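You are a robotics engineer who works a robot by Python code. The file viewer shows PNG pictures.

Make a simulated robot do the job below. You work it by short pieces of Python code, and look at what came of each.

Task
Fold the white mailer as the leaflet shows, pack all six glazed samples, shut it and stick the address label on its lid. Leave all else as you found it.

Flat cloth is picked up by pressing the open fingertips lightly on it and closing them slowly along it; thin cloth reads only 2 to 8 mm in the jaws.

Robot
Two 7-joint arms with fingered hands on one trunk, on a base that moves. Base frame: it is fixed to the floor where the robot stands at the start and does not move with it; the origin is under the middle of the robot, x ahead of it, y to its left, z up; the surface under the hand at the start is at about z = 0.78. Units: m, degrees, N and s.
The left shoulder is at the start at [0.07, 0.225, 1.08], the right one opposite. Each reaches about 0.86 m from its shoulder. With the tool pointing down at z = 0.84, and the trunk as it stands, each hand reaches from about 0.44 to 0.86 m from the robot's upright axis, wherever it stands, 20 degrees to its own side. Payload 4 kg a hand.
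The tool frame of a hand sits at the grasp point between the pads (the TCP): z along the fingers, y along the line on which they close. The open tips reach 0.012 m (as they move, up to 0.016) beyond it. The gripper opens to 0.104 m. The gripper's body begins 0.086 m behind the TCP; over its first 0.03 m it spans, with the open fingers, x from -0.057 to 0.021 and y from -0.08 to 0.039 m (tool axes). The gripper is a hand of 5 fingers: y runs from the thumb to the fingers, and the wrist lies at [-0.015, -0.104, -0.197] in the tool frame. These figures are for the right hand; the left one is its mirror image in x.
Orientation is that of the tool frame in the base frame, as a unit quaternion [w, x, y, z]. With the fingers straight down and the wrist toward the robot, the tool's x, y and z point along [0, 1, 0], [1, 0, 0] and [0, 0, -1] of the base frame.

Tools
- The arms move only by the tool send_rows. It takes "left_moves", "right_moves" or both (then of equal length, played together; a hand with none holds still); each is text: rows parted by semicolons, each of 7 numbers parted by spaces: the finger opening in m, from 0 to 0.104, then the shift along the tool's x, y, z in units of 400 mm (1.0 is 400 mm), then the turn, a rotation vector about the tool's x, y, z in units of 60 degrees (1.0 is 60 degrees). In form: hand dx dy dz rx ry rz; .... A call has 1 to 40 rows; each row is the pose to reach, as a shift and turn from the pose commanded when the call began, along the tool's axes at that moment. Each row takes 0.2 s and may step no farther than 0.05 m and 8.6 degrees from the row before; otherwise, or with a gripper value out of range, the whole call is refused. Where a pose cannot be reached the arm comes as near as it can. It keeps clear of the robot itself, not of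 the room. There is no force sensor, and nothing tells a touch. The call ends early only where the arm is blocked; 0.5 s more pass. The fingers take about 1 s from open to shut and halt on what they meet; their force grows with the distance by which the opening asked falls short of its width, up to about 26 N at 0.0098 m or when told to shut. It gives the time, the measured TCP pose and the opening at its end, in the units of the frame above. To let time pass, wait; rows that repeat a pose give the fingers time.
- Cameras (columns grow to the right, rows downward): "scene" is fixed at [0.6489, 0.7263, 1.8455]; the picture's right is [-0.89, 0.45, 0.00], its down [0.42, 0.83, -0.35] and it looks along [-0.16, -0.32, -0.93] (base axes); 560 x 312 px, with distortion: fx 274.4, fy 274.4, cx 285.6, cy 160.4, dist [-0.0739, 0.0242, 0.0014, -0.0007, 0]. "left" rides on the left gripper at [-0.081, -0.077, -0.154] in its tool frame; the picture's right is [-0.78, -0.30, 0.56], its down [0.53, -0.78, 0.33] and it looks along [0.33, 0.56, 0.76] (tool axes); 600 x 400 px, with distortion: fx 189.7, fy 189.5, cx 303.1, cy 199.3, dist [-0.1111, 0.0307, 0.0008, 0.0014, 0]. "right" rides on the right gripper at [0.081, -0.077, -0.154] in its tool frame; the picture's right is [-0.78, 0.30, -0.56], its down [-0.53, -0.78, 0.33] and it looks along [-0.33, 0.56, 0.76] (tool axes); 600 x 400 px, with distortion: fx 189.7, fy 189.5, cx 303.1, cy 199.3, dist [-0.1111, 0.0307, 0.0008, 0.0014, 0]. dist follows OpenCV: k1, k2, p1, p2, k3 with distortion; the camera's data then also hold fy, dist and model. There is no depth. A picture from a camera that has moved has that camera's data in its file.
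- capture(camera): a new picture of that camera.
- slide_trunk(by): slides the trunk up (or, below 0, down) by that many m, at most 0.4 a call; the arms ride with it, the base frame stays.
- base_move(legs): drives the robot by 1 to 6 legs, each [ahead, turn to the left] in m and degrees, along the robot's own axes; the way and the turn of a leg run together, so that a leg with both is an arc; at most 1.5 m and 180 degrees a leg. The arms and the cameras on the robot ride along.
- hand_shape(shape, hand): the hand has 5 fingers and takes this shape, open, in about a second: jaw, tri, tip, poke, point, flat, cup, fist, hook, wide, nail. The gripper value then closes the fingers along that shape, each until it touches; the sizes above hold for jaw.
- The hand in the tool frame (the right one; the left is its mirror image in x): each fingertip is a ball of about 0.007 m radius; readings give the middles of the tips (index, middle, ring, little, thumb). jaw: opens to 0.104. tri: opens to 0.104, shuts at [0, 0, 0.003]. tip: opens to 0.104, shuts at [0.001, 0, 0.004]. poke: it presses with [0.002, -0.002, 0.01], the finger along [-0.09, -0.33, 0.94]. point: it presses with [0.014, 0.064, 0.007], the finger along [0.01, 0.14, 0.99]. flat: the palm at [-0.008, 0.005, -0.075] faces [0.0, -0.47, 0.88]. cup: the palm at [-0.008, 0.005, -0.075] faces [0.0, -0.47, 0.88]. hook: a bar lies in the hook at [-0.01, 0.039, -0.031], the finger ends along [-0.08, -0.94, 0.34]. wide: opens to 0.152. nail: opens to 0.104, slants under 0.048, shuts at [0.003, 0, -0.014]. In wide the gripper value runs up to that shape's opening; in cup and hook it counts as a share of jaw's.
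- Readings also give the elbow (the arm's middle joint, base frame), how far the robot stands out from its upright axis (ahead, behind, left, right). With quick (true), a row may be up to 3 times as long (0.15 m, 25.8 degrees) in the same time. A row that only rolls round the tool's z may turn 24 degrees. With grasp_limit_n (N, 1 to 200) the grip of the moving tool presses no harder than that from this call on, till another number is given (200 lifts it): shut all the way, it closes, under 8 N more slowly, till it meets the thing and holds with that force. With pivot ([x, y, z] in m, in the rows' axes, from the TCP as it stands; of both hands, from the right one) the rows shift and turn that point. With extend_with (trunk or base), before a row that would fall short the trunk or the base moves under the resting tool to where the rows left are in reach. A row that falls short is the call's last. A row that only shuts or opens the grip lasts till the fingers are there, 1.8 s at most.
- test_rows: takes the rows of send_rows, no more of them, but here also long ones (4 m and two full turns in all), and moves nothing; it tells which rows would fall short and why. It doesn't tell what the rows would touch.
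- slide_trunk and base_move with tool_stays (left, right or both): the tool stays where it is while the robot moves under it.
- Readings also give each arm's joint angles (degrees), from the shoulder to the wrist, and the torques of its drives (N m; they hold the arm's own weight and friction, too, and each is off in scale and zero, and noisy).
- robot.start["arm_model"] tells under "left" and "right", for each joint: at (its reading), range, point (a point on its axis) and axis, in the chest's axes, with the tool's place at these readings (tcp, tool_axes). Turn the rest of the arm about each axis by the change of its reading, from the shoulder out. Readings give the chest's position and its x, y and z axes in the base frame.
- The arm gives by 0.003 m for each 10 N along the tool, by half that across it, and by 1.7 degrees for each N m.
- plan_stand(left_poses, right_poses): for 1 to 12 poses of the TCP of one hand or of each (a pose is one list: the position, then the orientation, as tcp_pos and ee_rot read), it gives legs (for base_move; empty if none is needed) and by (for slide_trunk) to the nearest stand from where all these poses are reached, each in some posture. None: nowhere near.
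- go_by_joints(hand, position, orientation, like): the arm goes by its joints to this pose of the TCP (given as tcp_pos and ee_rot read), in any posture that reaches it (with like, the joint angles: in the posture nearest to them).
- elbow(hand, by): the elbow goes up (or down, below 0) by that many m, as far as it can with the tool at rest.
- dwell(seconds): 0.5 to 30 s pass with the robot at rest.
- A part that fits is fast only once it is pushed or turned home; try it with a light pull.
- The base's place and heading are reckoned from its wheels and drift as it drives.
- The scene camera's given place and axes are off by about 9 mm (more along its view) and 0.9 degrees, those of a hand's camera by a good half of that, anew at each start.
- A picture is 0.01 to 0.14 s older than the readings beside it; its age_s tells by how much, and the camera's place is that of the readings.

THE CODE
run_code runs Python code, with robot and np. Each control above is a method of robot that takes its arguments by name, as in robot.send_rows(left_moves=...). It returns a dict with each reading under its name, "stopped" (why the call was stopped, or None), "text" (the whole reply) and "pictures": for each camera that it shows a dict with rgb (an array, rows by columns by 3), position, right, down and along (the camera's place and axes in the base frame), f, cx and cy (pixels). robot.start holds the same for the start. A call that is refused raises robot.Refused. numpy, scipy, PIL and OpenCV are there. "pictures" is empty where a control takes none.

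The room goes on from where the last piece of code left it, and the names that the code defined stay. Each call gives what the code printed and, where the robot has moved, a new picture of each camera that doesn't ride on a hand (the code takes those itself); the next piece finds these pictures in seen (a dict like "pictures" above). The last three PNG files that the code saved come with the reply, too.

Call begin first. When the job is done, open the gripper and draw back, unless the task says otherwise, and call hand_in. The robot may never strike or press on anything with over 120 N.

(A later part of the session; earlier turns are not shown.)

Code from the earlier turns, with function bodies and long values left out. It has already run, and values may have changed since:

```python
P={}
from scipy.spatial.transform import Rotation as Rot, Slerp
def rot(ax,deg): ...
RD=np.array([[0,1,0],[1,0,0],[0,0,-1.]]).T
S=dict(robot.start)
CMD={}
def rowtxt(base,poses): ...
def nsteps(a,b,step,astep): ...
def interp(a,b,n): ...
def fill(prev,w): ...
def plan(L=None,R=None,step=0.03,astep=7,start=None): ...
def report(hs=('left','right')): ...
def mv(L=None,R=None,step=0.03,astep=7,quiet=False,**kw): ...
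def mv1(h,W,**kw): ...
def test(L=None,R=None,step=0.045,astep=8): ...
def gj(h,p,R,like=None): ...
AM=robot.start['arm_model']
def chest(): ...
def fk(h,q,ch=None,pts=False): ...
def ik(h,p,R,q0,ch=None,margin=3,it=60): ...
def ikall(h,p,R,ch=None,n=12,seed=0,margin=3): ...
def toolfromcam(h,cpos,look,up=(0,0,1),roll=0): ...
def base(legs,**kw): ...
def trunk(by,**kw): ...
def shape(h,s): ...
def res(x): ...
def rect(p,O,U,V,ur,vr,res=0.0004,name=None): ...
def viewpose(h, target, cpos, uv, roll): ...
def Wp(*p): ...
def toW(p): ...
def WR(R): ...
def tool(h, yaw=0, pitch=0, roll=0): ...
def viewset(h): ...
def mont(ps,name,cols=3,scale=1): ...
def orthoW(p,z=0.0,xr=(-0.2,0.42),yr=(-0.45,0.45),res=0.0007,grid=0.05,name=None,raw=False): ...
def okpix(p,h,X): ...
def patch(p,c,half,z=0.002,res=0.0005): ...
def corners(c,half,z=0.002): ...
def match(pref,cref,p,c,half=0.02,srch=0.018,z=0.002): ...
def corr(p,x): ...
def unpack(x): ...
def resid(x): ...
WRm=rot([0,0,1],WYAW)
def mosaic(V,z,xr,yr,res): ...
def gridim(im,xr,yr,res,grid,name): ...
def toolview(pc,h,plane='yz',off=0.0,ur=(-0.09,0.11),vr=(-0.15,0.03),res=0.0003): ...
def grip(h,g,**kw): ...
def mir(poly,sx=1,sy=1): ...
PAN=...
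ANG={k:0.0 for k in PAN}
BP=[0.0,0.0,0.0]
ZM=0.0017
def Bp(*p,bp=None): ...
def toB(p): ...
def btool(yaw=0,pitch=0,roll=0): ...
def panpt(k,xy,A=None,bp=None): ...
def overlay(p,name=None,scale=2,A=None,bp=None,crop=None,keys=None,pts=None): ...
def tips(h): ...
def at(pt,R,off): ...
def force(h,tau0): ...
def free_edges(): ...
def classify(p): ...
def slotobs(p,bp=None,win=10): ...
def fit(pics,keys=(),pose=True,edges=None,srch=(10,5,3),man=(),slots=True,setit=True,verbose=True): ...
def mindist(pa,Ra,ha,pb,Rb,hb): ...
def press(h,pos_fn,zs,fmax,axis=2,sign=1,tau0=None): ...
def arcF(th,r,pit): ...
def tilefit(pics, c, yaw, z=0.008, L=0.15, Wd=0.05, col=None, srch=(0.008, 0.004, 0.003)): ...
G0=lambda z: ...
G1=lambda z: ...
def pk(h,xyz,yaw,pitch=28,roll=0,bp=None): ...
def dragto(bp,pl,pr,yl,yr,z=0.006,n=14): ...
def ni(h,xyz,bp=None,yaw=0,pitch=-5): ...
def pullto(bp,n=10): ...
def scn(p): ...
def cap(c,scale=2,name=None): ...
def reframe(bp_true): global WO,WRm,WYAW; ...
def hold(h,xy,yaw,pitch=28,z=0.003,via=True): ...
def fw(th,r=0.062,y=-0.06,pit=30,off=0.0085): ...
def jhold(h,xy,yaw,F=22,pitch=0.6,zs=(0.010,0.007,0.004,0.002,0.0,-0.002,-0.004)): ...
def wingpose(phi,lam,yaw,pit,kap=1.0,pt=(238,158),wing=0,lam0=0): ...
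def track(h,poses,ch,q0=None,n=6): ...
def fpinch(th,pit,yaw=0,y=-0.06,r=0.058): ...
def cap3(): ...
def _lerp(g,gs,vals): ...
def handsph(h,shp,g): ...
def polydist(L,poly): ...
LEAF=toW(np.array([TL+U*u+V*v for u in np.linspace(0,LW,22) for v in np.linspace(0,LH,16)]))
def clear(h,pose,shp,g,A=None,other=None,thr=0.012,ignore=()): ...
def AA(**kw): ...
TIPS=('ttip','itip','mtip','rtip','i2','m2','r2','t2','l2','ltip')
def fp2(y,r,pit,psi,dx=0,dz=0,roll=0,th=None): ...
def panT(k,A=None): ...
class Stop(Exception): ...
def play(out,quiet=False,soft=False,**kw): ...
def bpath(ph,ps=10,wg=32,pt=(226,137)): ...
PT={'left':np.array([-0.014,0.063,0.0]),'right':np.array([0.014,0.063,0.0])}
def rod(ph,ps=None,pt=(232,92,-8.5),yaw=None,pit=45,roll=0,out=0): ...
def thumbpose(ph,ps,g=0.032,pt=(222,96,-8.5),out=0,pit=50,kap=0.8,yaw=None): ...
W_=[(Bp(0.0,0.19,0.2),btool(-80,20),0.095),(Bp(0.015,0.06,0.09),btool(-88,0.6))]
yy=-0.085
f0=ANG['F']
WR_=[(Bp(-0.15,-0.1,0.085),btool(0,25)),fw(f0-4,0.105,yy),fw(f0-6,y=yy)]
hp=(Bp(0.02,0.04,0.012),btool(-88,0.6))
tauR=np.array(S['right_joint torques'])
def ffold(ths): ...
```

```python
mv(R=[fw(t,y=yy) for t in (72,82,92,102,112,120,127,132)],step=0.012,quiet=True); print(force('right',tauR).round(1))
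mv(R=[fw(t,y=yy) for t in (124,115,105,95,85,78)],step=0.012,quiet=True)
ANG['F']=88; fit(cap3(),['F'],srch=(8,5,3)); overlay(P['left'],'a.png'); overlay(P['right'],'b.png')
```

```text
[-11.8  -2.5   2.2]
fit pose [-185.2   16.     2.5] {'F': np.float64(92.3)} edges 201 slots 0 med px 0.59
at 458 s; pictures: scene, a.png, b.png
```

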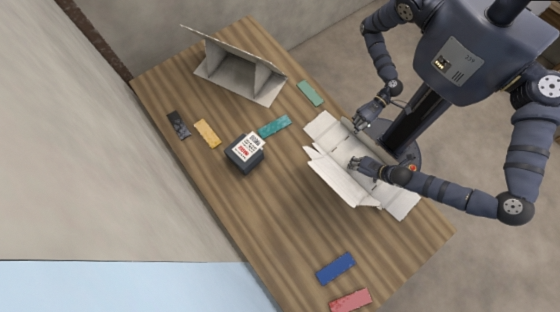

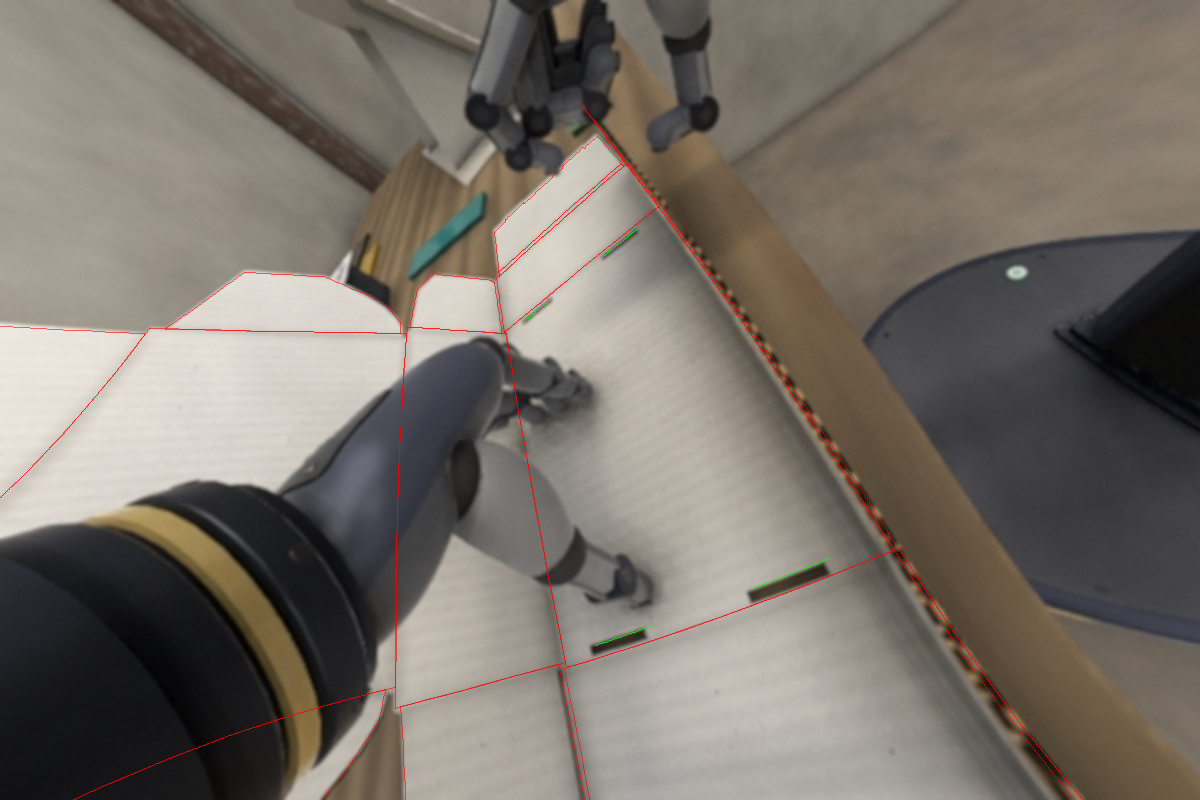

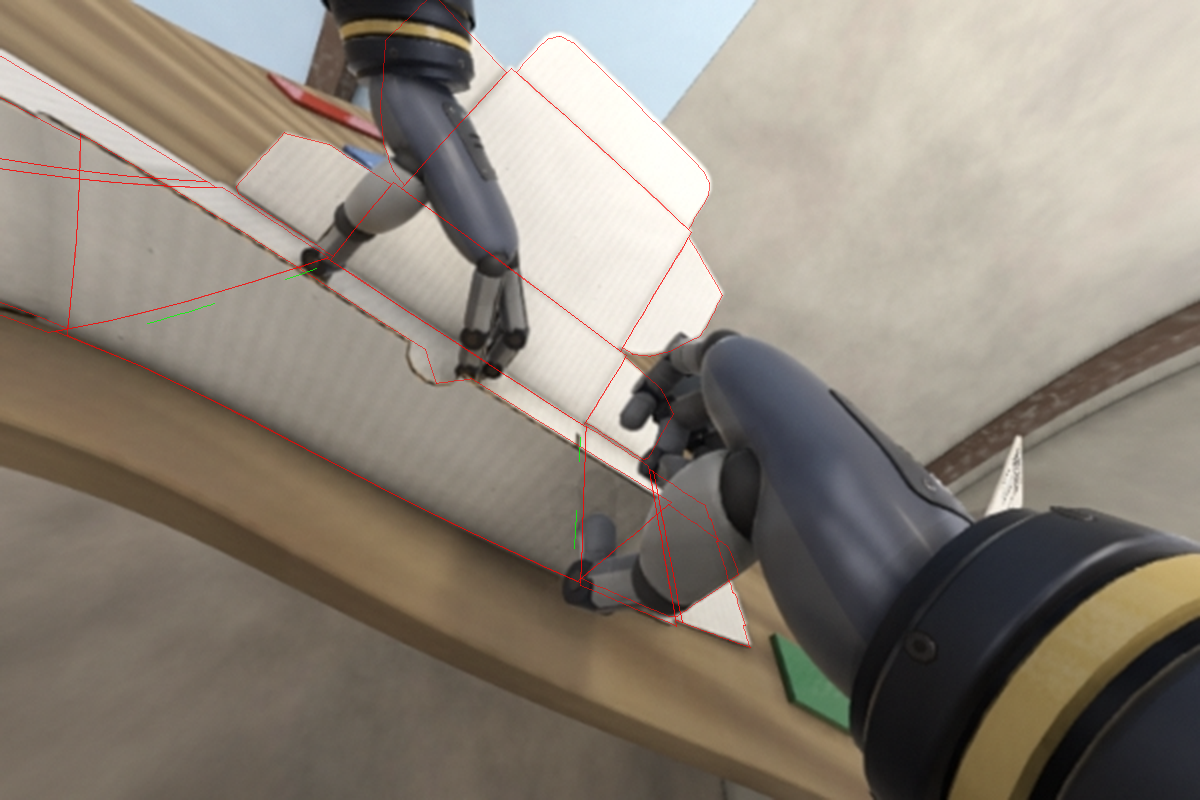

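```python
import inspect
names=['mv','mv1','grip','shape','test','gj','base','trunk','reframe','btool','at','force','press','jhold','pk','hold','ni','fw','fpinch','fp2','thumbpose','rod','wingpose','cap','cap3','orthoW','overlay','fit','clear','panT','panpt','AA','tips','viewpose','toolview','tilefit','mont','track','ikall','ik']
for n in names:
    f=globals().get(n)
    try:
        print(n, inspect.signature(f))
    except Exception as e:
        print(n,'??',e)
print(ANG, BP)
print({k:(v if not hasattr(v,'shape') else v.tolist()) for k,v in PAN.items()})
for k in ['TH','PT','PK','NI','NT','TIPS']: print(k, globals().get(k))
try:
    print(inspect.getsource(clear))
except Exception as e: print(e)
cap3()
overlay(P['scene'],'o_scene',4,crop=(270,90,450,250))
```

```text
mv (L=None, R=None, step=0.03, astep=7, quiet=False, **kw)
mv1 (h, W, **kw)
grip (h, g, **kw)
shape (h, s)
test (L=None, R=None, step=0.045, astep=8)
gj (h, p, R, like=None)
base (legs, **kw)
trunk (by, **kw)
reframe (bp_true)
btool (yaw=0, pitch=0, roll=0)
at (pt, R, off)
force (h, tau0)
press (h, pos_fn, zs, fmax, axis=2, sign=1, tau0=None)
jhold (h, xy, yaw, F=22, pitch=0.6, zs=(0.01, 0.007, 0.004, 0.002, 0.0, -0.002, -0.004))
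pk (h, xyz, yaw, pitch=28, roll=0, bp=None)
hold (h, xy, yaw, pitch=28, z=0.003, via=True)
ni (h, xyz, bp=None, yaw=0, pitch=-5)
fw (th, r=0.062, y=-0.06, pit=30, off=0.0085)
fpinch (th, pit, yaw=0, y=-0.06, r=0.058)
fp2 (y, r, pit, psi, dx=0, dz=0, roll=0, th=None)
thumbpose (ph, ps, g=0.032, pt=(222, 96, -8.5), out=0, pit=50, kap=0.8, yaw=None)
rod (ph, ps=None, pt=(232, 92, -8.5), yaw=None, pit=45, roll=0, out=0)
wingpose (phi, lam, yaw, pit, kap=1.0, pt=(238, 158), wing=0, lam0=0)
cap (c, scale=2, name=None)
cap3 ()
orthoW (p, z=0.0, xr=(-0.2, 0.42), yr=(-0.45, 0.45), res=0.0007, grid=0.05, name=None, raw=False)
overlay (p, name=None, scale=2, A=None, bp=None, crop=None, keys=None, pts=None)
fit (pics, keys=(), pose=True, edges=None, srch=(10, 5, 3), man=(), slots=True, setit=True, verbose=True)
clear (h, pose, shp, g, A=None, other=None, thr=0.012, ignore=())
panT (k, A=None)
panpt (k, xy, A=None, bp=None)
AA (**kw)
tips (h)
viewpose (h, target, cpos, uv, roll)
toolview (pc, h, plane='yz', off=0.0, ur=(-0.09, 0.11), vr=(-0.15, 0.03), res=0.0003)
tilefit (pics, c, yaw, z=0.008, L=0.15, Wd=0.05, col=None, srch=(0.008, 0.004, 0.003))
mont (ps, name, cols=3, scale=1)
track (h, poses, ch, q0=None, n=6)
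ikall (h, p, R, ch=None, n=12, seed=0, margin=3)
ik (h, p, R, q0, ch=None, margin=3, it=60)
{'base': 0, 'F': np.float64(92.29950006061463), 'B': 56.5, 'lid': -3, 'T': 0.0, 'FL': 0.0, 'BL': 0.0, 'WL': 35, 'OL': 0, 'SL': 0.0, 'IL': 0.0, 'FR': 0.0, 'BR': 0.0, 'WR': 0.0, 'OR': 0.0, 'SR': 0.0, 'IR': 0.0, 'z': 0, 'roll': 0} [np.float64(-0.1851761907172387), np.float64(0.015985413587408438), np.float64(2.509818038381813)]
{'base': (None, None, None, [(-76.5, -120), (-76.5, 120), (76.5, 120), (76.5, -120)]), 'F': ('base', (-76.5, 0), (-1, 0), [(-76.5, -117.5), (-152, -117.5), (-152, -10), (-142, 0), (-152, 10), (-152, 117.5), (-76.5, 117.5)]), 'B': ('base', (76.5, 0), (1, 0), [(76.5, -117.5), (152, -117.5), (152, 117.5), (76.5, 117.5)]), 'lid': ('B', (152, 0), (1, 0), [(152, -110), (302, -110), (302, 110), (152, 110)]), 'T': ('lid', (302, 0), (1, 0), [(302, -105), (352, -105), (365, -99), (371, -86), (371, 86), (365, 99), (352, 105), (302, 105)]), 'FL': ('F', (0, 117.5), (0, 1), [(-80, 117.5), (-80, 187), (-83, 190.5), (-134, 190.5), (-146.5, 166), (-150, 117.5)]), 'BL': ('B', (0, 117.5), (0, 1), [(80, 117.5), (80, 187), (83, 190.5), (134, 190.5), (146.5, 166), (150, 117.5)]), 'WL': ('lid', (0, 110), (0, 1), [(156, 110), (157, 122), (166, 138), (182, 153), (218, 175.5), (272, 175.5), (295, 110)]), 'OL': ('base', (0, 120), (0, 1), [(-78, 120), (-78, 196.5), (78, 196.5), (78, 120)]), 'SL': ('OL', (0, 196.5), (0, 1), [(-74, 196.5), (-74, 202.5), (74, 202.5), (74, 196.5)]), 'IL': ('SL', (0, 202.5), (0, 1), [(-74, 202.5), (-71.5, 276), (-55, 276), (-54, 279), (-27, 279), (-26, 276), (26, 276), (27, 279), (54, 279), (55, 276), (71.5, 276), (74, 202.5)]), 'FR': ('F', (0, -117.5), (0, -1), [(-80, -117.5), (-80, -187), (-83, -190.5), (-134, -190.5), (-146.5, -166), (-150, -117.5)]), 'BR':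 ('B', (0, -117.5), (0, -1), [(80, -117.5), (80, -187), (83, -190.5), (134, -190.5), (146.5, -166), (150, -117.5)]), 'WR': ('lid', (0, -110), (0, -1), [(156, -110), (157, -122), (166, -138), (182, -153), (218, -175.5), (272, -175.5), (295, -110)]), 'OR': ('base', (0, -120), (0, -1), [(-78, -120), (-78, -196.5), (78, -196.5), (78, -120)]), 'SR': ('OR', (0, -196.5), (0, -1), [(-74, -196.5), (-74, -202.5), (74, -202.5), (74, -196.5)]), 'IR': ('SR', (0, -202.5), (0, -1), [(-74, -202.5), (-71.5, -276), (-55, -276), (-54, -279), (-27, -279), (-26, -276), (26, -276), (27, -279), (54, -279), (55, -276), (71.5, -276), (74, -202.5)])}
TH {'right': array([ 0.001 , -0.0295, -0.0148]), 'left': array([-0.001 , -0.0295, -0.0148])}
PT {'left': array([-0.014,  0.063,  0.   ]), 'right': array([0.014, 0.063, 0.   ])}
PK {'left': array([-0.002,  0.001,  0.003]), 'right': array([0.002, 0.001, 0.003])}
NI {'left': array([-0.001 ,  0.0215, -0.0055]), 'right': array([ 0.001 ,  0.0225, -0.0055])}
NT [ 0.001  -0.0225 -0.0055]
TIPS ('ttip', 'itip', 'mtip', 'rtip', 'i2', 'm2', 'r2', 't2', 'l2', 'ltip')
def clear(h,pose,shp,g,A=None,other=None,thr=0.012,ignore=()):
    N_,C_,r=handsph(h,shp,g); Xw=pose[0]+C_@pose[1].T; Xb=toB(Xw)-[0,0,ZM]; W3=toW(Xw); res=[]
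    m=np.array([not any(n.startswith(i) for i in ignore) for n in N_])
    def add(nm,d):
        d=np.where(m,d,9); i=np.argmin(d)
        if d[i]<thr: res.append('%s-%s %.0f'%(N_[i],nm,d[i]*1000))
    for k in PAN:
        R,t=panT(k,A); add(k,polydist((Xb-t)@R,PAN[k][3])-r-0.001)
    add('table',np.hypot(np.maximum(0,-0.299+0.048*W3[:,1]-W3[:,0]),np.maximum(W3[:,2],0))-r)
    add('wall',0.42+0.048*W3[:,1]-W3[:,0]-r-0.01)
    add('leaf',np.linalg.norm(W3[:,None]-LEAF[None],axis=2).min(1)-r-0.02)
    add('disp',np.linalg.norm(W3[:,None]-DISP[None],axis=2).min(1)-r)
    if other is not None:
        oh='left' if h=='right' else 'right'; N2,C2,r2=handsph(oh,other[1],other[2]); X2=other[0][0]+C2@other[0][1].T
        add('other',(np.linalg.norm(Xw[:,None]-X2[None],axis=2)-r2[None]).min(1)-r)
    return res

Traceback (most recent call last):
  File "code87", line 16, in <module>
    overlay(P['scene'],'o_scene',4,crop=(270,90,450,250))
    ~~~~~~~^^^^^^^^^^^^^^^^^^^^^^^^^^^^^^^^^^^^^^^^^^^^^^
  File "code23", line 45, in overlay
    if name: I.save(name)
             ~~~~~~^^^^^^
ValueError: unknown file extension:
at 458 s; pictures: none, as the robot has not moved
```

```python
overlay(P['scene'],'o_scene.png',4,crop=(270,90,450,250))
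```

```text
at 458 s; pictures: o_scene.png
```

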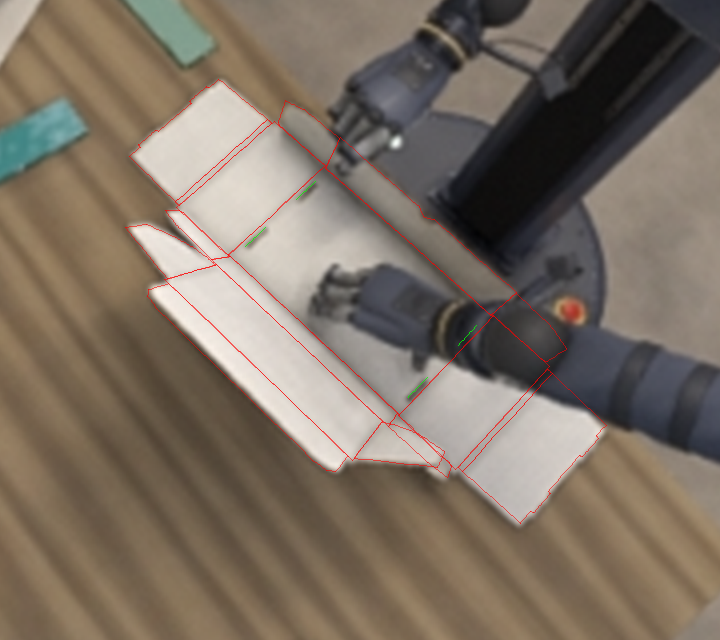

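```python
import time, functools
from scipy.optimize import minimize
_hs={}
def hs(h,shp,g):
    k=(h,shp,round(g,4))
    if k not in _hs: _hs[k]=handsph(h,shp,g)
    return _hs[k]
PK_=list(PAN.keys())
_Ea=[];_Eb=[];_Ei=[]
for i,k in enumerate(PK_):
    po=np.array(PAN[k][3],float)/1000
    _Ea+=list(po);_Eb+=list(np.roll(po,-1,0));_Ei+=[i]*len(po)
_Ea=np.array(_Ea);_Eb=np.array(_Eb);_Ei=np.array(_Ei);_Es=np.r_[0,np.where(np.diff(_Ei))[0]+1];_Ed=_Eb-_Ea;_El=(_Ed**2).sum(1);_Esl=_Ed[:,0]/np.where(_Ed[:,1]==0,1e-9,_Ed[:,1])
def geo(A=None):
    T=[panT(k,A) for k in PK_]; return np.array([t[0] for t in T]),np.array([t[1] for t in T])
def pdist(Xb,G):
    L=np.einsum('npi,pij->npj',Xb[:,None,:]-G[1][None],G[0]); Le=L[:,_Ei,:2]-_Ea
    t=np.clip((Le*_Ed).sum(2)/_El,0,1); d=np.sqrt(np.minimum.reduceat(((Le-t[...,None]*_Ed)**2).sum(2),_Es,axis=1))
    cr=((Le[...,1]<0)!=(Le[...,1]<_Ed[:,1]))&(Le[...,0]<_Esl*Le[...,1])
    ins=np.add.reduceat(cr.astype(int),_Es,axis=1)%2==1
    return np.hypot(np.where(ins,0,d),L[...,2])
def gaps(h,pose,shp,g,G,touch=(),tpan=(),other=None):
    # per-sphere gap; spheres named in touch may touch panels tpan
    N_,C_,r=hs(h,shp,g); Xw=pose[0]+C_@pose[1].T; W3=toW(Xw)
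    D=pdist(toB(Xw)-[0,0,ZM],G)-r[:,None]-0.001
    if touch:
        m=np.array([any(n.startswith(i) for i in touch) for n in N_])
        for k in tpan: D[m,PK_.index(k)]+=0.012
    tb=np.hypot(np.maximum(0,-0.299+0.048*W3[:,1]-W3[:,0]),np.maximum(W3[:,2],0))+np.where(W3[:,0]>-0.299+0.048*W3[:,1],np.minimum(W3[:,2],0),0)-r
    if 'table' in tpan: tb=tb+0.012*m
    d=np.minimum(D.min(1),tb)
    d=np.minimum(d,np.linalg.norm(W3[:,None]-LEAF[None],axis=2).min(1)-r-0.02)
    if other is not None:
        oh='left' if h=='right' else 'right'; N2,C2,r2=hs(oh,other[1],other[2]); X2=other[0][0]+C2@other[0][1].T
        d=np.minimum(d,(np.linalg.norm(Xw[:,None]-X2[None],axis=2)-r2[None]).min(1)-r-0.005)
    return d
def RB(): return WRm@rot([0,0,1],BP[2])
def rv(v): return Rot.from_rotvec(np.radians(v)).as_matrix()
def ypr(R):
    M=RB().T@R@RD.T; y,r_,p=Rot.from_matrix(M).as_euler('ZXY',degrees=True); return np.array([y,-p,r_])
print(ypr(btool(20,30,10)))
def lidang(ph): return np.interp(ph,[56,65,95,130],[-3,0,6,12])
def bpose(x,ph,shp='point',g=0.0,out=0.0):
    yaw,pit,rol,kap,xl,yl=x
    A=AA(B=ph,lid=lidang(ph)); Rb=RB(); R=Rb@rot([0,-1,0],kap*(ph-95))@Rb.T@btool(yaw,pit,rol)
    off=PT['left'] if shp=='point' else np.array([-0.007,0.007+g/2,0.004])
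    return (at(panpt('lid',[(xl,yl+out,-8.5)],A)[0],R,off),R),A
PHS=[56,75,95,115,130]; GS=[geo(AA(B=p,lid=lidang(p))) for p in PHS]
t0=time.time(); rng=np.random.default_rng(0); res=[]
for shp,g in [('point',0.0),('jaw',0.1)]:
  for it in range(900):
    x=[rng.uniform(-180,30),rng.uniform(0,90),rng.uniform(-90,90),rng.uniform(0,1),rng.uniform(175,215),rng.uniform(85,95)]
    m=9
    for ph,G in zip(PHS,GS):
        po,A=bpose(x,ph,shp,g); m=min(m,gaps('left',po,shp,g,G,('itip','i2') if shp=='point' else ('itip','i2','mtip','m2','rtip','r2'),('lid',)).min())
        if m<0.002: break
    if m>=0.002: res.append((m,shp,g,x))
print(len(res),time.time()-t0)
ch=chest(); out=[]
for m,shp,g,x in sorted(res,key=lambda r:-r[0])[:45]:
    b=track('left',[bpose(x,ph,shp,g)[0] for ph in PHS],ch,n=3)
    if b and b[0][0]==5: print(shp,round(m*1000),np.round(x,1),b[0][1].round(0),b[1][0].round(0),b[1][-1].round(0))
    if time.time()-t0>50: break
print(time.time()-t0)
```

```text
[20. 30. 10.]
98 5.210640907287598
jaw 9 [-64.2   1.6 -45.5   0.6 181.3  85.7] 14.0 [  63.   16. -100.   16.  -24.   98.  136.] [  63.   61. -103.  105.  -46.   29.  124.]
9.409228563308716
at 458 s; pictures: none, as the robot has not moved
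```

```python
from scipy.optimize import least_squares
def jopt(h,shp,g,off,pts,Gs,q0,touch,tpan,other=None,ch=None,cl=0.010,mg=18,wsm=0.02,extra=None,nfev=25):
    # joint-space optimisation of a contact path; returns Q, poses, min gaps
    ch=ch or chest(); rg=np.array(AM[h]['range'],float); K=len(pts); off=np.array(off,float)
    def knot(q,i):
        p,R,J,A=fk(h,q,ch,True); d=gaps(h,(p,R),shp,g,Gs[i],touch,tpan,other[i] if isinstance(other,list) else other)
        r=[(p+R@off-pts[i])*1000,np.maximum(0,cl-d)*500,np.maximum(0,mg-np.minimum(q-rg[:,0],rg[:,1]-q))*0.3,[max(0,25-q[3])*0.3,max(0,q[3]-125)*0.3]]
        if extra: r.append(extra(p,R,i))
        return np.concatenate(r),d,p,R
    def f(x):
        Q=x.reshape(K,7); return np.concatenate([knot(Q[i],i)[0] for i in range(K)]+[wsm*np.diff(Q,axis=0).ravel(),3*wsm*np.diff(Q,2,axis=0).ravel()])
    Dm=np.vstack([wsm*np.kron(np.diff(np.eye(K),axis=0),np.eye(7)),3*wsm*np.kron(np.diff(np.eye(K),2,axis=0),np.eye(7))]) if K>1 else np.zeros((0,7))
    def jac(x):
        Q=x.reshape(K,7); Bk=[]
        for i in range(K):
            r0=knot(Q[i],i)[0]; Bk.append(np.array([(knot(Q[i]+0.05*e,i)[0]-r0)/0.05 for e in np.eye(7)]).T)
        import scipy.linalg; return np.vstack([scipy.linalg.block_diag(*Bk),Dm])
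    Q0=np.array(q0,float); Q0=np.tile(Q0,(K,1)) if Q0.ndim==1 else Q0
    s=least_squares(f,Q0.ravel(),jac,max_nfev=nfev,x_scale=10); Q=s.x.reshape(K,7); ks=[knot(Q[i],i) for i in range(K)]
    return dict(cost=s.cost,Q=Q,R=[k[3] for k in ks],p=[k[2] for k in ks],gap=[round(k[1].min()*1000) for k in ks],who=[hs(h,shp,g)[0][k[1].argmin()] for k in ks])
def show(o):
    print('cost %.1f'%o['cost'],'gap',o['gap'],o['who'])
    for q,R in zip(o['Q'],o['R']): print('    ',q.round(0),'ypr',ypr(R).round(0))
t0=time.time(); ch=chest(); outs=[]
res.sort(key=lambda r:-r[0])
for shp,g in [('point',0.0),('jaw',0.1)]:
  n=0
  for m,s_,g_,x in res:
    if s_!=shp: continue
    off=PT['left'] if shp=='point' else np.array([-0.007,0.007+g/2,0.004])
    x=list(x); x[4]=190; x[5]=92
    poses=[bpose(x,ph,shp,g)[0] for ph in PHS]; pts=[p+R@off for p,R in poses]
    q=np.array([55,45,-60,75,0,20,60.]); Q0=[]
    for p,R in poses: q,e=ik('left',p,R,q,ch,10); Q0.append(q)
    o=jopt('left',shp,g,off,pts,GS,Q0,('itip','i2') if shp=='point' else ('itip','i2','mtip','m2','rtip','r2'),('lid',),ch=ch,nfev=15); o['shp']=shp; outs.append(o); n+=1
    if n>=6 or time.time()-t0>80: break
for o in sorted(outs,key=lambda o:o['cost'])[:6]: print(o['shp']); show(o)
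print(time.time()-t0)
```

```text
jaw
cost 0.3 gap [10, 12, 12, 12, 10] ['i1', 'itip', 'itip', 'rtip', 'rtip']
     [  72.   18. -127.   25.   -4.   91.  127.] ypr [-55. -16. -57.]
     [  76.   18. -127.   31.  -10.   94.  116.] ypr [-79.  -6. -53.]
     [  78.   17. -127.   39.  -16.   95.  106.] ypr [-100.    2.  -49.]
     [  80.   18. -127.   49.  -22.   92.   94.] ypr [-120.    9.  -41.]
     [  81.   19. -126.   59.  -29.   85.   80.] ypr [-136.   11.  -27.]
jaw
cost 0.5 gap [10, 12, 12, 12, 10] ['i1', 'itip', 'itip', 'itip', 'rtip']
     [  76.   14. -129.   25.  -13.   91.  135.] ypr [-46. -33. -51.]
     [  80.   21. -128.   42.  -13.   87.  125.] ypr [-67. -16. -52.]
     [  82.   28. -128.   57.  -13.   79.  114.] ypr [-85.  -1. -49.]
     [  83.   35. -128.   71.  -15.   69.  104.] ypr [-95.   9. -41.]
     [  84.   41. -129.   83.  -17.   56.   94.] ypr [-98.  13. -30.]
jaw
cost 0.6 gap [12, 12, 12, 10, 11] ['itip', 'itip', 'itip', 'rtip', 'rtip']
     [  63.   22. -126.   27.   15.   93.  151.] ypr [ 34. -88. -71.]
     [  65.   29. -118.   41.    6.   88.  136.] ypr [-30. -28. -80.]
     [  65.   36. -111.   55.   -5.   82.  120.] ypr [-85.  22. -67.]
     [  63.   42. -106.   68.  -15.   73.  104.] ypr [-97.  28. -47.]
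     [  60.   48. -101.   79.  -24.   63.   91.] ypr [-100.   28.  -28.]
point
cost 2.9 gap [8, 11, 11, 12, 10] ['i1', 'i2', 'i2', 't1', 't1']
     [  62.   21. -129.   23.   20.   90.  105.] ypr [-83.  29. -56.]
     [  62.   26. -122.   33.   15.   91.   93.] ypr [-99.  43. -48.]
     [  62.   30. -116.   44.    7.   88.   82.] ypr [-107.   47.  -37.]
     [  61.   35. -111.   55.   -2.   83.   71.] ypr [-111.   45.  -25.]
     [  60.   40. -106.   65.  -12.   74.   62.] ypr [-113.   40.  -11.]
point
cost 3.8 gap [7, 12, 12, 12, 10] ['i1', 'itip', 'itip', 'itip', 'r2']
     [ 54.  24. -87.  24. -18.  90. 111.] ypr [-84.  31. -54.]
     [ 60.  27. -99.  35. -15.  92. 123.] ypr [-81.  18. -66.]
     [  64.   32. -108.   47.  -13.   89.  124.] ypr [-81.  11. -68.]
     [  67.   36. -115.   60.  -12.   81.  117.] ypr [-88.  14. -62.]
     [  71.   41. -120.   71.  -11.   69.  106.] ypr [-90.  16. -52.]
jaw
cost 15.1 gap [4, 10, 10, 10, 9] ['i1', 'ttip', 'ttip', 'rtip', 'rtip']
     [  56.   22. -107.   21.    7.   91.   89.] ypr [-93.  44. -38.]
     [  66.   23. -114.   29.   -4.   94.   88.] ypr [-105.   34.  -35.]
     [  67.   28. -115.   43.   -4.   91.   99.] ypr [-107.   34.  -48.]
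     [  67.   35. -115.   58.   -8.   82.   95.] ypr [-107.   33.  -45.]
     [  68.   42. -115.   73.  -14.   68.   84.] ypr [-106.   30.  -30.]
11.33778715133667
at 458 s; pictures: none, as the robot has not moved
```

```python
pL,RL=CMD['left'][:2]; pR,RR=CMD['right'][:2]
up=np.array([0,0,1.])
mv(L=[(pL+0.03*up,RL),(pL+0.09*up,RL)],R=[(pR+0.03*up,RR),(pR+0.07*up,RR)],step=0.02)
ch=chest(); ch2=(ch[0]-[0,0,0.06],ch[1])
G130=geo(AA(B=132,lid=15)); G0=geo()
for xy in [(-0.02,-0.225),(-0.01,-0.23),(0,-0.24)]:
  for yaw in (30,50,70,90):
    po=(Bp(xy[0],xy[1],0.01),btool(yaw,0.6))
    d=[gaps('right',po,'jaw',0.09,G,TIPS,('OR','SR','IR','table')).min()*1000 for G in (G0,geo(AA(B=110,lid=10)),G130)]
    qs=ikall('right',*po,ch=ch2,n=3)
    tp=toB(po[0]+np.array([[0.006,0.052,0],[-0.028,0.052,0],[0,-0.052,0]])@po[1].T)*1000
    print(xy,yaw,np.round(d),tp[:,:2].round(0).tolist(),np.round(qs[0]) if len(qs) else None)
print(S['right_joint angles'],S['left_joint angles'])
```

```text
left p [0.1956 0.5824 0.87  ] err mm [0.6 0.3 2. ] deg 0.2 gap 0.0945 q [80.7, 39.2, -113.4, 110.6, -98.5, 28.7, 164.9] elb [0.0429, 0.9361, 1.1977]
right p [0.1495 0.434  0.9094] err mm [ 2.  -0.9 -3.1] deg 0.1 gap 0.0443 q [-16.4, 32.2, -55.2, 140.1, -54.1, -68.4, 62.7] elb [-0.112, 0.0765, 0.9683]
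Traceback (most recent call last):
  File "code92", line 9, in <module>
    d=[gaps('right',po,'jaw',0.09,G,TIPS,('OR','SR','IR','table')).min()*1000 for G in (G0,geo(AA(B=110,lid=10)),G130)]
       ~~~~^^^^^^^^^^^^^^^^^^^^^^^^^^^^^^^^^^^^^^^^^^^^^^^^^^^^^^^
  File "code90", line 28, in gaps
    for k in tpan: D[m,PK_.index(k)]+=0.012
                       ~~~~~~~~~^^^
ValueError: 'table' is not in list
at 460 s; pictures: scene
```

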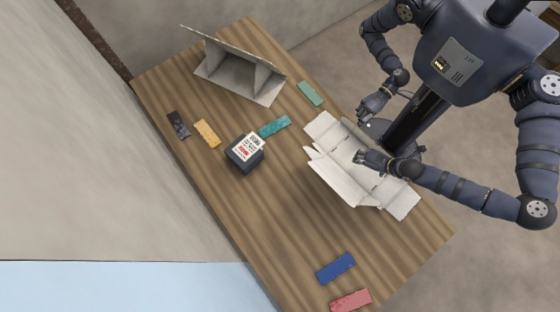

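```python
src=inspect.getsource(gaps).replace("for k in tpan: D[m,PK_.index(k)]+=0.012","for k in [k for k in tpan if k!='table']: D[m,PK_.index(k)]+=0.012")
exec(src)
for xy in [(-0.02,-0.225),(-0.01,-0.23),(0,-0.24)]:
  for yaw in (30,50,70,90):
    po=(Bp(xy[0],xy[1],0.01),btool(yaw,0.6))
    d=[gaps('right',po,'jaw',0.09,G,TIPS,('OR','SR','IR','table')) for G in (G0,geo(AA(B=110,lid=10)),G130)]
    qs=ikall('right',*po,ch=ch2,n=3)
    tp=toB(po[0]+np.array([[0.006,0.052,0],[-0.028,0.052,0],[0,-0.052,0]])@po[1].T)*1000
    print(xy,yaw,[(round(x.min()*1000),hs('right','jaw',0.09)[0][x.argmin()]) for x in d],tp[:,:2].round(0).tolist(),np.round(qs[0]) if len(qs) else None)
g=0.1; off=np.array([-0.007,0.007+g/2,0.004]); TF=('itip','i2','mtip','m2','rtip','r2')
pts=[panpt('lid',[(190,92,-8.5)],AA(B=p,lid=lidang(p)))[0] for p in PHS]
best=sorted(outs,key=lambda o:o['cost'])
for o0 in best[:3]:
    o=jopt('left','jaw',g,off,pts,GS,o0['Q'],TF,('lid',),ch=ch2,cl=0.012,mg=22,nfev=15); show(o); o0['o2']=o
    R=o['R'][0]; p=o['p'][0]; n=RB()@panT('lid')[0][:,2]
    for dn in (0.008,):
        print([ (round(gaps('left',(p-dn*n+RB()@[0,dy,0],R),'jaw',g,G0).min()*1000)) for dy in np.arange(0,0.16,0.015)])
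```

```text
(-0.02, -0.225) 30 [(9, 'itip'), (9, 'itip'), (5, 'i1')] [[22.0, -194.0], [39.0, -223.0], [-65.0, -251.0]] [ 13.  70. -49. 128.  35. -43.  29.]
(-0.02, -0.225) 50 [(9, 'itip'), (9, 'itip'), (2, 'r1')] [[9.0, -181.0], [35.0, -203.0], [-53.0, -265.0]] [ 29.  73. -64. 122.  62. -34.  -6.]
(-0.02, -0.225) 70 [(9, 'itip'), (9, 'itip'), (-5, 'l2')] [[-8.0, -174.0], [24.0, -186.0], [-38.0, -274.0]] [ 42.  71. -74. 115.  90. -38. -43.]
(-0.02, -0.225) 90 [(9, 'itip'), (9, 'itip'), (0, 'l1')] [[-26.0, -173.0], [8.0, -173.0], [-20.0, -277.0]] [ 52.  67. -82. 108. 104. -50. -69.]
(-0.01, -0.23) 30 [(9, 'itip'), (9, 'itip'), (-1, 'i1')] [[32.0, -199.0], [49.0, -228.0], [-55.0, -256.0]] [ 14.  69. -49. 126.  37. -42.  27.]
(-0.01, -0.23) 50 [(9, 'itip'), (9, 'itip'), (-2, 'm1')] [[19.0, -186.0], [45.0, -208.0], [-43.0, -270.0]] [ 31.  72. -65. 120.  65. -34.  -8.]
(-0.01, -0.23) 70 [(9, 'itip'), (2, 'l1'), (-7, 'r1')] [[2.0, -179.0], [34.0, -191.0], [-28.0, -279.0]] [ 43.  70. -74. 113.  92. -39. -45.]
(-0.01, -0.23) 90 [(9, 'itip'), (9, 'itip'), (-8, 'l1')] [[-16.0, -178.0], [18.0, -178.0], [-10.0, -282.0]] [ 53.  66. -82. 106. 106. -51. -71.]
(0, -0.24) 30 [(9, 'itip'), (9, 'itip'), (7, 'i1')] [[42.0, -209.0], [59.0, -238.0], [-45.0, -266.0]] [ 16.  70. -50. 124.  40. -41.  24.]
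(0, -0.24) 50 [(9, 'itip'), (9, 'itip'), (0, 'i1')] [[29.0, -196.0], [55.0, -218.0], [-33.0, -280.0]] [ 32.  72. -65. 117.  69. -34. -13.]
(0, -0.24) 70 [(9, 'itip'), (5, 'r1'), (-1, 'r1')] [[12.0, -189.0], [44.0, -201.0], [-18.0, -289.0]] [ 44.  70. -74. 110.  95. -40. -49.]
(0, -0.24) 90 [(9, 'itip'), (4, 'l1'), (-7, 'l2')] [[-6.0, -188.0], [28.0, -188.0], [0.0, -292.0]] [ 53.  66. -81. 103. 107. -52. -73.]
cost 0.8 gap [11, 12, 12, 12, 12] ['i1', 'itip', 'itip', 'itip', 'itip']
     [  80.   20. -125.   33.   -9.   94.  135.] ypr [-52. -24. -58.]
     [  84.   22. -125.   43.  -14.   93.  120.] ypr [-84.  -4. -52.]
     [  88.   24. -125.   55.  -19.   90.  109.] ypr [-104.    4.  -44.]
     [  90.   27. -123.   68.  -25.   84.  102.] ypr [-116.    7.  -35.]
     [  92.   30. -123.   81.  -35.   74.   96.] ypr [-125.    4.  -23.]
[10, 10, 13, 22, 31, 39, 42, 44, 44, 44, 44]
cost 0.3 gap [12, 12, 12, 12, 12] ['i1', 'itip', 'itip', 'itip', 'rtip']
     [  79.   32. -125.   51.    3.   79.  134.] ypr [-46. -13. -67.]
     [  84.   35. -125.   60.   -5.   77.  127.] ypr [-67.  -1. -59.]
     [  88.   37. -125.   70.  -13.   75.  120.] ypr [-84.   5. -50.]
     [  91.   38. -125.   79.  -22.   71.  112.] ypr [-98.   6. -39.]
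     [  93.   38. -124.   87.  -31.   65.  103.] ypr [-110.    5.  -25.]
[9, 9, 13, 22, 30, 38, 38, 38, 38, 38, 38]
cost 23.8 gap [12, 12, 12, 11, 8] ['i2', 'itip', 'itip', 't2', 'rtip']
     [  66.   32. -125.   48.   29.   86.  147.] ypr [  94. -140.  -73.]
     [  64.   39. -114.   58.   18.   82.  130.] ypr [-155.  109.  -84.]
     [  63.   43. -106.   64.    2.   80.  113.] ypr [-107.   52.  -63.]
     [ 63.  42. -96.  68. -19.  82. 105.] ypr [-110.   38.  -43.]
     [ 61.  40. -86.  70. -37.  88. 112.] ypr [-114.   26.  -41.]
[9, 9, 9, 9, 9, 9, 9, 9, 9, 9, 9]
at 460 s; pictures: none, as the robot has not moved
```

```python
from scipy.spatial.transform import Slerp
def interp(Wy,n=6,start=None):
    Wy=([start] if start is not None else [])+[w[:2] for w in Wy]; out=[]
    for a,b in zip(Wy[:-1],Wy[1:]):
        sl=Slerp([0,1],Rot.from_matrix([a[1],b[1]]))
        out.append([(a[0]*(1-t)+b[0]*t,sl(t).as_matrix()) for t in np.linspace(0,1,n+1)[1:]])
    return out
def pchk(h,Wy,shp,g,G=None,touch=(),tpan=(),other=None,start='cmd',n=6):
    G=G or geo(); r=[]
    for seg in interp(Wy,n,CMD[h][:2] if start=='cmd' else start):
        ds=[gaps(h,po,shp,g,G,touch,tpan,other) for po in seg]; i=int(np.argmin([d.min() for d in ds])); r.append('%s %.0f'%(hs(h,shp,g)[0][ds[i].argmin()],ds[i].min()*1000))
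    print('gaps',r)
mv(R=[(Bp(-0.03,-0.2,0.13),btool(25,10))],quiet=True)
trunk(-0.06,tool_stays='both')
shape('right','jaw')
Wy=[(Bp(-0.018,-0.238,0.06),btool(35,0.6),0.08)]
pchk('right',Wy,'jaw',0.104); mv(R=Wy)
z,tauR=jhold('right',(-0.018,-0.238),35,F=26)
o=best[1]['o2']; n=RB()@panT('lid')[0][:,2]; ey=RB()@[0,1,0]
pin=o['p'][0]-0.008*n
WL_=[(Bp(0.02,0.14,0.13),btool(-80,0),0.1),(Bp(0.05,0.25,0.15),btool(-70,-3,-20)),(pin+0.13*ey,o['R'][0])]
pchk('left',WL_,'jaw',0.1); test(L=WL_+[(pin,o['R'][0])])
```

```text
Traceback (most recent call last):
  File "code94", line 13, in <module>
    mv(R=[(Bp(-0.03,-0.2,0.13),btool(25,10))],quiet=True)
    ~~^^^^^^^^^^^^^^^^^^^^^^^^^^^^^^^^^^^^^^^^^^^^^^^^^^^
  File "code4", line 58, in mv
    return play(plan(L,R,step,astep),quiet,**kw)
                ~~~~^^^^^^^^^^^^^^^^
  File "code4", line 35, in plan
    for h in W: out[h]+=interp(prev[h],nx[h],k)
                        ~~~~~~^^^^^^^^^^^^^^^^^
  File "code94", line 3, in interp
    Wy=([start] if start is not None else [])+[w[:2] for w in Wy]; out=[]
                                               ~^^^^
TypeError: 'float' object is not subscriptable
at 460 s; pictures: none, as the robot has not moved
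```

```python
import linecache
segs=interp
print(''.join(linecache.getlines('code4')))
```

```text
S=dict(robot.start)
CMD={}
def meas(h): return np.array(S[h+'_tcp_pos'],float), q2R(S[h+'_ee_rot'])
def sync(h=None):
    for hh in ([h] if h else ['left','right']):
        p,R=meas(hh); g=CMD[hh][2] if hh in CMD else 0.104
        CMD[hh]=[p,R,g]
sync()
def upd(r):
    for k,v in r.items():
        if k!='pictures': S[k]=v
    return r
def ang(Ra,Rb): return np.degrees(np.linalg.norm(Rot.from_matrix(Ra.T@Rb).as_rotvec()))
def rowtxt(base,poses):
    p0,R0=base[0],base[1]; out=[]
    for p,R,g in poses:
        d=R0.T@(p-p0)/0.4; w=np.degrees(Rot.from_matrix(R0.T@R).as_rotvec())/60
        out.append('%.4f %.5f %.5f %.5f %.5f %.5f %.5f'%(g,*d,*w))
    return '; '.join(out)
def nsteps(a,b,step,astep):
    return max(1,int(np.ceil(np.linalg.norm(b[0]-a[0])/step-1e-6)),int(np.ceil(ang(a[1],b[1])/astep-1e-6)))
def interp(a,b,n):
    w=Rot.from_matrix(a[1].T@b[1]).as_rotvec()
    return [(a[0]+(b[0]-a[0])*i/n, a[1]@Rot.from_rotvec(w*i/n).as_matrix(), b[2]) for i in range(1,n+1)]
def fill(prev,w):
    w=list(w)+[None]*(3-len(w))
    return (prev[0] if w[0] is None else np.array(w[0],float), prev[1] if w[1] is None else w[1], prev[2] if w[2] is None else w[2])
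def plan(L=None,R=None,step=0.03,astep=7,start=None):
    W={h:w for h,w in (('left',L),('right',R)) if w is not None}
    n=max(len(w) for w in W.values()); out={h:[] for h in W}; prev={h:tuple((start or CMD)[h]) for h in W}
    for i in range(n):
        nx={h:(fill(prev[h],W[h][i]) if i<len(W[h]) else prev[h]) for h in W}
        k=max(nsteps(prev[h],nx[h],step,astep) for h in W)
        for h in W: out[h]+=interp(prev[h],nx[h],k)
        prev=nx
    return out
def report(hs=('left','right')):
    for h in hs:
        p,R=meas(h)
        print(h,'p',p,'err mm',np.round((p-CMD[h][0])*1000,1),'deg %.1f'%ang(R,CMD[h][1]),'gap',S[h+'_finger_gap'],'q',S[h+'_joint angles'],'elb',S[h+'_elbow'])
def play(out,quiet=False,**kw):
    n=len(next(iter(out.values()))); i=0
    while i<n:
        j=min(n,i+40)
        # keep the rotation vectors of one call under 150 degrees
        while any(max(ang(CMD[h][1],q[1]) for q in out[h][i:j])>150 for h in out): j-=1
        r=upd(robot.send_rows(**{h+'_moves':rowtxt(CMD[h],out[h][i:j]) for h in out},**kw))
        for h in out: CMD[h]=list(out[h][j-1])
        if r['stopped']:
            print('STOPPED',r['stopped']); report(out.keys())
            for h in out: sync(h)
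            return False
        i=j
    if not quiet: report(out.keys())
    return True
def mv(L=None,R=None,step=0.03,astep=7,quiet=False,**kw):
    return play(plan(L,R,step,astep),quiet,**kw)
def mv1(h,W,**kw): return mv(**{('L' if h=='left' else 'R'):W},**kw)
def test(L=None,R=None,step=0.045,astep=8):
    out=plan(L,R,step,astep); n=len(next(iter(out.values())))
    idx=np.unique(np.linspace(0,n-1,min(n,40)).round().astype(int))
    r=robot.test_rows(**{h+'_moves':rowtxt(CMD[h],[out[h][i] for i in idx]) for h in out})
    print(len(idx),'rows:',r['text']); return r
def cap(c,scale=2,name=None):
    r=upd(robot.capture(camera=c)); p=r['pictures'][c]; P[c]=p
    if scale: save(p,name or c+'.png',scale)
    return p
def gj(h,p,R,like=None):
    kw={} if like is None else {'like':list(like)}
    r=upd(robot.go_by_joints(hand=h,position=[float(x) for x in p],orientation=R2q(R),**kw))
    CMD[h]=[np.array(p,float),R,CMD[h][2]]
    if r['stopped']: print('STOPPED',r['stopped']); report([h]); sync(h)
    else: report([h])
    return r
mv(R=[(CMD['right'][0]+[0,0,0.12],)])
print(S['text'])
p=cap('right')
at 460 s; pictures: none, as the robot has not moved
```

```python
def interp(a,b,n):
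    w=Rot.from_matrix(a[1].T@b[1]).as_rotvec()
    return [(a[0]+(b[0]-a[0])*i/n, a[1]@Rot.from_rotvec(w*i/n).as_matrix(), b[2]) for i in range(1,n+1)]
def pchk(h,Wy,shp,g,G=None,touch=(),tpan=(),other=None,start='cmd',n=6):
    G=G or geo(); r=[]
    for seg in segs(Wy,n,CMD[h][:2] if isinstance(start,str) else start):
        ds=[gaps(h,po,shp,g,G,touch,tpan,other) for po in seg]; i=int(np.argmin([d.min() for d in ds])); r.append('%s %.0f'%(hs(h,shp,g)[0][ds[i].argmin()],ds[i].min()*1000))
    print('gaps',r)
# list of names my helper functions rely on, so I do not overwrite them again
import types
used=set()
def _nm(c):
    used.update(c.co_names)
    for k in c.co_consts:
        if isinstance(k,types.CodeType): _nm(k)
for v in list(globals().values()):
    if isinstance(v,types.FunctionType) and v.__code__.co_filename.startswith('code'): _nm(v.__code__)
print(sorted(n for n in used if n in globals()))
mv(R=[(Bp(-0.03,-0.2,0.13),btool(25,10))],quiet=True)
trunk(-0.06,tool_stays='both')
shape('right','jaw')
Wy=[(Bp(-0.018,-0.238,0.06),btool(35,0.6),0.08)]
pchk('right',Wy,'jaw',0.104); mv(R=Wy)
z,tauR=jhold('right',(-0.018,-0.238),35,F=26)
o=best[1]['o2']; n=RB()@panT('lid')[0][:,2]; ey=RB()@[0,1,0]
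pin=o['p'][0]-0.008*n
WL_=[(Bp(0.02,0.14,0.13),btool(-80,0),0.1),(Bp(0.05,0.25,0.15),btool(-70,-3,-20)),(pin+0.13*ey,o['R'][0])]
pchk('left',WL_,'jaw',0.1); test(L=WL_+[(pin,o['R'][0])])
```

```text
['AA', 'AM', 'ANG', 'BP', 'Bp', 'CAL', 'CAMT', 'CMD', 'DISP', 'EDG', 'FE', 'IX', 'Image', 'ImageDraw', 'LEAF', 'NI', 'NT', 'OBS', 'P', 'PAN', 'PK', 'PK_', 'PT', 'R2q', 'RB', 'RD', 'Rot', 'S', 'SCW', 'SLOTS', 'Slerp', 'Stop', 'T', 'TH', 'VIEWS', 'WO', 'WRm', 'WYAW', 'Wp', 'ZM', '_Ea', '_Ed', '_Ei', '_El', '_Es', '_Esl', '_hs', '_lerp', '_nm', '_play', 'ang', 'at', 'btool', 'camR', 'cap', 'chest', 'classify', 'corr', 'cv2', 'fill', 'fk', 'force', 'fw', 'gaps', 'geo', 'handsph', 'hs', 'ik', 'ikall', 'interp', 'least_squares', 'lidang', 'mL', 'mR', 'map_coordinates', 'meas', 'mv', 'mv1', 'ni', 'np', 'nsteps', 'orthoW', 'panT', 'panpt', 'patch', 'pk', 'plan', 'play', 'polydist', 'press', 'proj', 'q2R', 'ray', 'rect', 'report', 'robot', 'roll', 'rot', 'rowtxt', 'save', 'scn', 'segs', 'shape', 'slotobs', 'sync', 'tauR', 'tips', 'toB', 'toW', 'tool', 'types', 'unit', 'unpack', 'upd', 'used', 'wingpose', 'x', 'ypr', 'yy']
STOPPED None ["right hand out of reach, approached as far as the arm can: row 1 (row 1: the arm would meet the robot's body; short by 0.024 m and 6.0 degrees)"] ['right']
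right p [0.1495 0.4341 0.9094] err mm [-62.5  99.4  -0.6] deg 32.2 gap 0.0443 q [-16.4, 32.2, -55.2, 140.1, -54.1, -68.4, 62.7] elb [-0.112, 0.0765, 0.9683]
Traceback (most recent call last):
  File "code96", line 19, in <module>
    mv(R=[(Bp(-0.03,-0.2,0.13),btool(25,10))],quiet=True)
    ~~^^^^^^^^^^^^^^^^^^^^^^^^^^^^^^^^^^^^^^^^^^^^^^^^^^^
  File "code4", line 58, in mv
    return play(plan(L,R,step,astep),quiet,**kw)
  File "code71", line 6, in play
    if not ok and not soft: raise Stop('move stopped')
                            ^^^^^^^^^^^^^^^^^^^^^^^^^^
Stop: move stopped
at 460 s; pictures: scene
```

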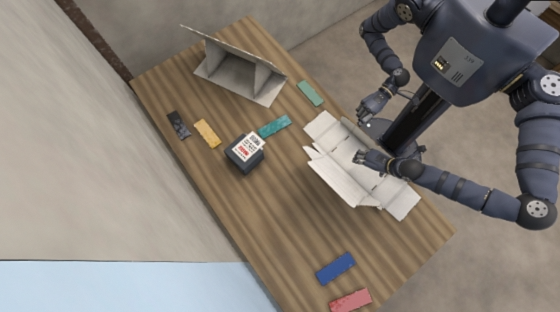

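```python
print(toB(CMD['right'][0]),ypr(CMD['right'][1]),toB(CMD['left'][0]))
Wy=[(Bp(-0.045,-0.09,0.125),btool(0,15)),(Bp(-0.01,-0.12,0.10),btool(5,0)),(Bp(-0.005,-0.2,0.07),btool(20,0)),(Bp(-0.018,-0.238,0.05),btool(35,0.6))]
pchk('right',Wy,'nail',0.044,other=(CMD['left'][:2],'jaw',0.095)); r=test(R=Wy)
```

```text
[-0.0629 -0.0873  0.1294] [-0.3067 30.0512  0.1059] [0.0214 0.0426 0.088 ]
gaps ['ttip 46', 't2 37', 't2 29', 't2 39']
8 rows: right hand would fall short: row 1, 2, 3, 4, 5 (row 1: the arm would meet the robot's body; short by 0.009 m and 8.0 degrees; another posture of the arm reaches the last pose; with extend_with the robot looks for a place from which the rows are in reach)
right fingertips at the last pose, as now bent (base frame): [[0.251, 0.327, 0.845], [0.238, 0.294, 0.878], [0.248, 0.282, 0.887], [0.257, 0.274, 0.893], [0.214, 0.281, 0.845]]
at 460 s; pictures: scene
```

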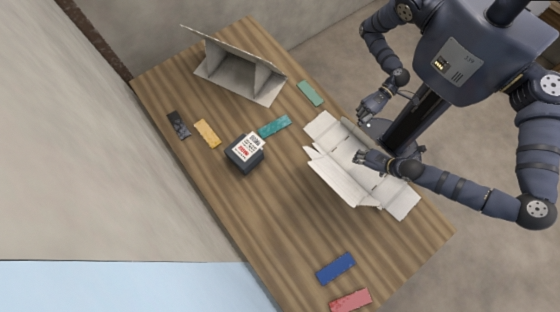

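```python
Wy=[(Bp(-0.01,-0.09,0.115),btool(0,30)),(Bp(0.01,-0.10,0.08),btool(0,20)),(Bp(0.01,-0.15,0.06),btool(10,0)),(Bp(-0.018,-0.238,0.05),btool(35,0.6))]
pchk('right',Wy,'nail',0.044,other=(CMD['left'][:2],'jaw',0.095)); r=test(R=Wy)
```

```text
gaps ['t2 22', 't2 15', 't2 18', 't2 21']
11 rows: every row is in reach
right fingertips at the last pose, as now bent (base frame): [[0.251, 0.327, 0.845], [0.238, 0.294, 0.878], [0.248, 0.282, 0.887], [0.257, 0.274, 0.893], [0.214, 0.281, 0.845]]
at 460 s; pictures: scene
```

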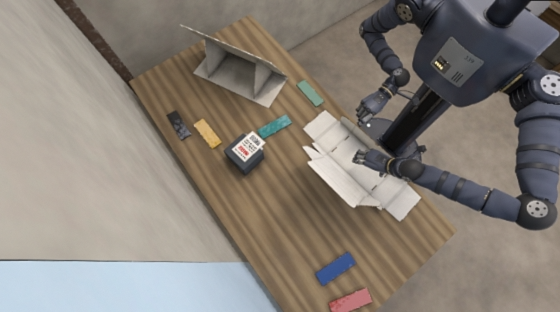

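```python
mv(R=Wy,step=0.025)
shape('right','jaw'); mv(R=[(Bp(-0.018,-0.238,0.03),btool(35,0.6),0.08)],quiet=True)
trunk(-0.05,tool_stays='both')
z,tauR=jhold('right',(-0.018,-0.238),35,F=26)
o=best[1]['o2']; n=RB()@panT('lid')[0][:,2]; ey=RB()@[0,1,0]
pin=o['p'][0]-0.008*n
WL_=[(Bp(0.02,0.14,0.13),btool(-80,0),0.1),(Bp(0.05,0.25,0.15),btool(-70,-3,-20)),(pin+0.13*ey,o['R'][0])]
pchk('left',WL_,'jaw',0.1); r=test(L=WL_+[(pin,o['R'][0])])
```

```text
right p [0.2317 0.3027 0.8307] err mm [-2.3  1.2  0.7] deg 0.2 gap 0.0443 q [6.6, 67.9, -42.7, 122.7, 42.6, -38.4, 13.8] elb [0.0162, -0.0363, 1.1179]
right jaw 0.0941 [[0.0054, 0.0552, 0.0026], [-0.0108, 0.0555, 0.0047], [-0.0288, 0.0534, 0.0018], [-0.0437, 0.048, -0.014], [0.0011, -0.0577, 0.0022]]
stopped None chest [-0.1955, 0.4549, 1.1994]
left p [0.1968 0.5821 0.8699] err mm [0. 0. 0.] deg 0.0 gap 0.0945 q [87.2, 41.0, -112.1, 115.3, -94.0, 32.3, 166.2] elb [0.0386, 0.9433, 1.1783]
right p [0.2318 0.3026 0.812 ] err mm [0. 0. 0.] deg 0.0 gap 0.0813 q [9.1, 71.5, -42.0, 127.0, 45.3, -40.6, 15.9] elb [0.0208, -0.0448, 1.0887]
  right 0.01 err [ 1.7 -0.3  4.1] F [-1.1 -1.4  8.3] [0.0062, 0.0456, 0.0046] [0.0003, -0.0497, 0.0031]
  right 0.007 err [ 0.4 -1.4  6.8] F [-3.6 -3.5 14.7] [0.0058, 0.0468, 0.0046] [0.0002, -0.0497, 0.0027]
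  right 0.004 err [ 0.7  0.6 10. ] F [-3.3 -5.5 19. ] [0.0058, 0.0468, 0.0046] [-0.0018, -0.0499, 0.0028]
  right 0.002 err [ 0.9  0.6 12.5] F [-5.6 -5.7 23.6] [0.0058, 0.0468, 0.0046] [0.0004, -0.0506, 0.0035]
  right 0.0 err [ 2.7  1.7 13.8] F [-5.5 -5.1 25.9] [0.0052, 0.0452, 0.0038] [-0.0017, -0.051, 0.0032]
  right -0.002 err [ 2.6  1.  15.4] F [-4.7 -4.3 27.9] [0.0046, 0.0436, 0.0044] [-0.0014, -0.0524, 0.0015]
gaps ['ltip 59', 'l2 23', 'ltip 38']
16 rows: every row is in reach
left fingertips at the last pose, as now bent (base frame): [[0.308, 0.668, 0.863], [0.311, 0.675, 0.848], [0.317, 0.682, 0.834], [0.331, 0.7, 0.827], [0.228, 0.745, 0.869]]
at 472 s; pictures: scene
```

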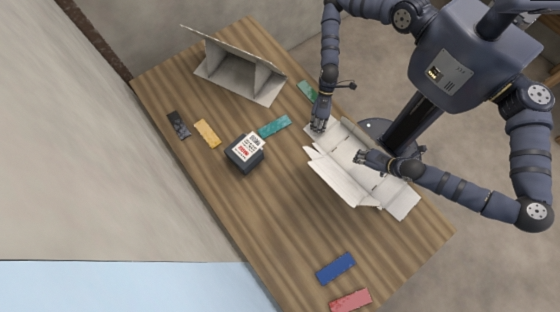

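```python
mv(L=WL_)
pics=cap3()
fit(pics,('B','lid','F'))
overlay(P['left'],'o_left.png',2); overlay(P['right'],'o_right.png',2); overlay(P['scene'],'o_scene.png',4,crop=(270,90,450,250))
```

```text
left p [0.2343 0.8346 0.8652] err mm [-1.7  0.3  0.1] deg 0.4 gap 0.0965 q [65.5, 31.2, -102.6, 18.4, -16.7, 105.4, 131.5] elb [0.0506, 0.8982, 1.0718]
fit pose [-184.    18.8    2.2] {'B': np.float64(54.9), 'lid': np.float64(0.3), 'F': np.float64(89.3)} edges 207 slots 0 med px 0.32
at 476 s; pictures: scene, o_left.png, o_right.png, o_scene.png
```

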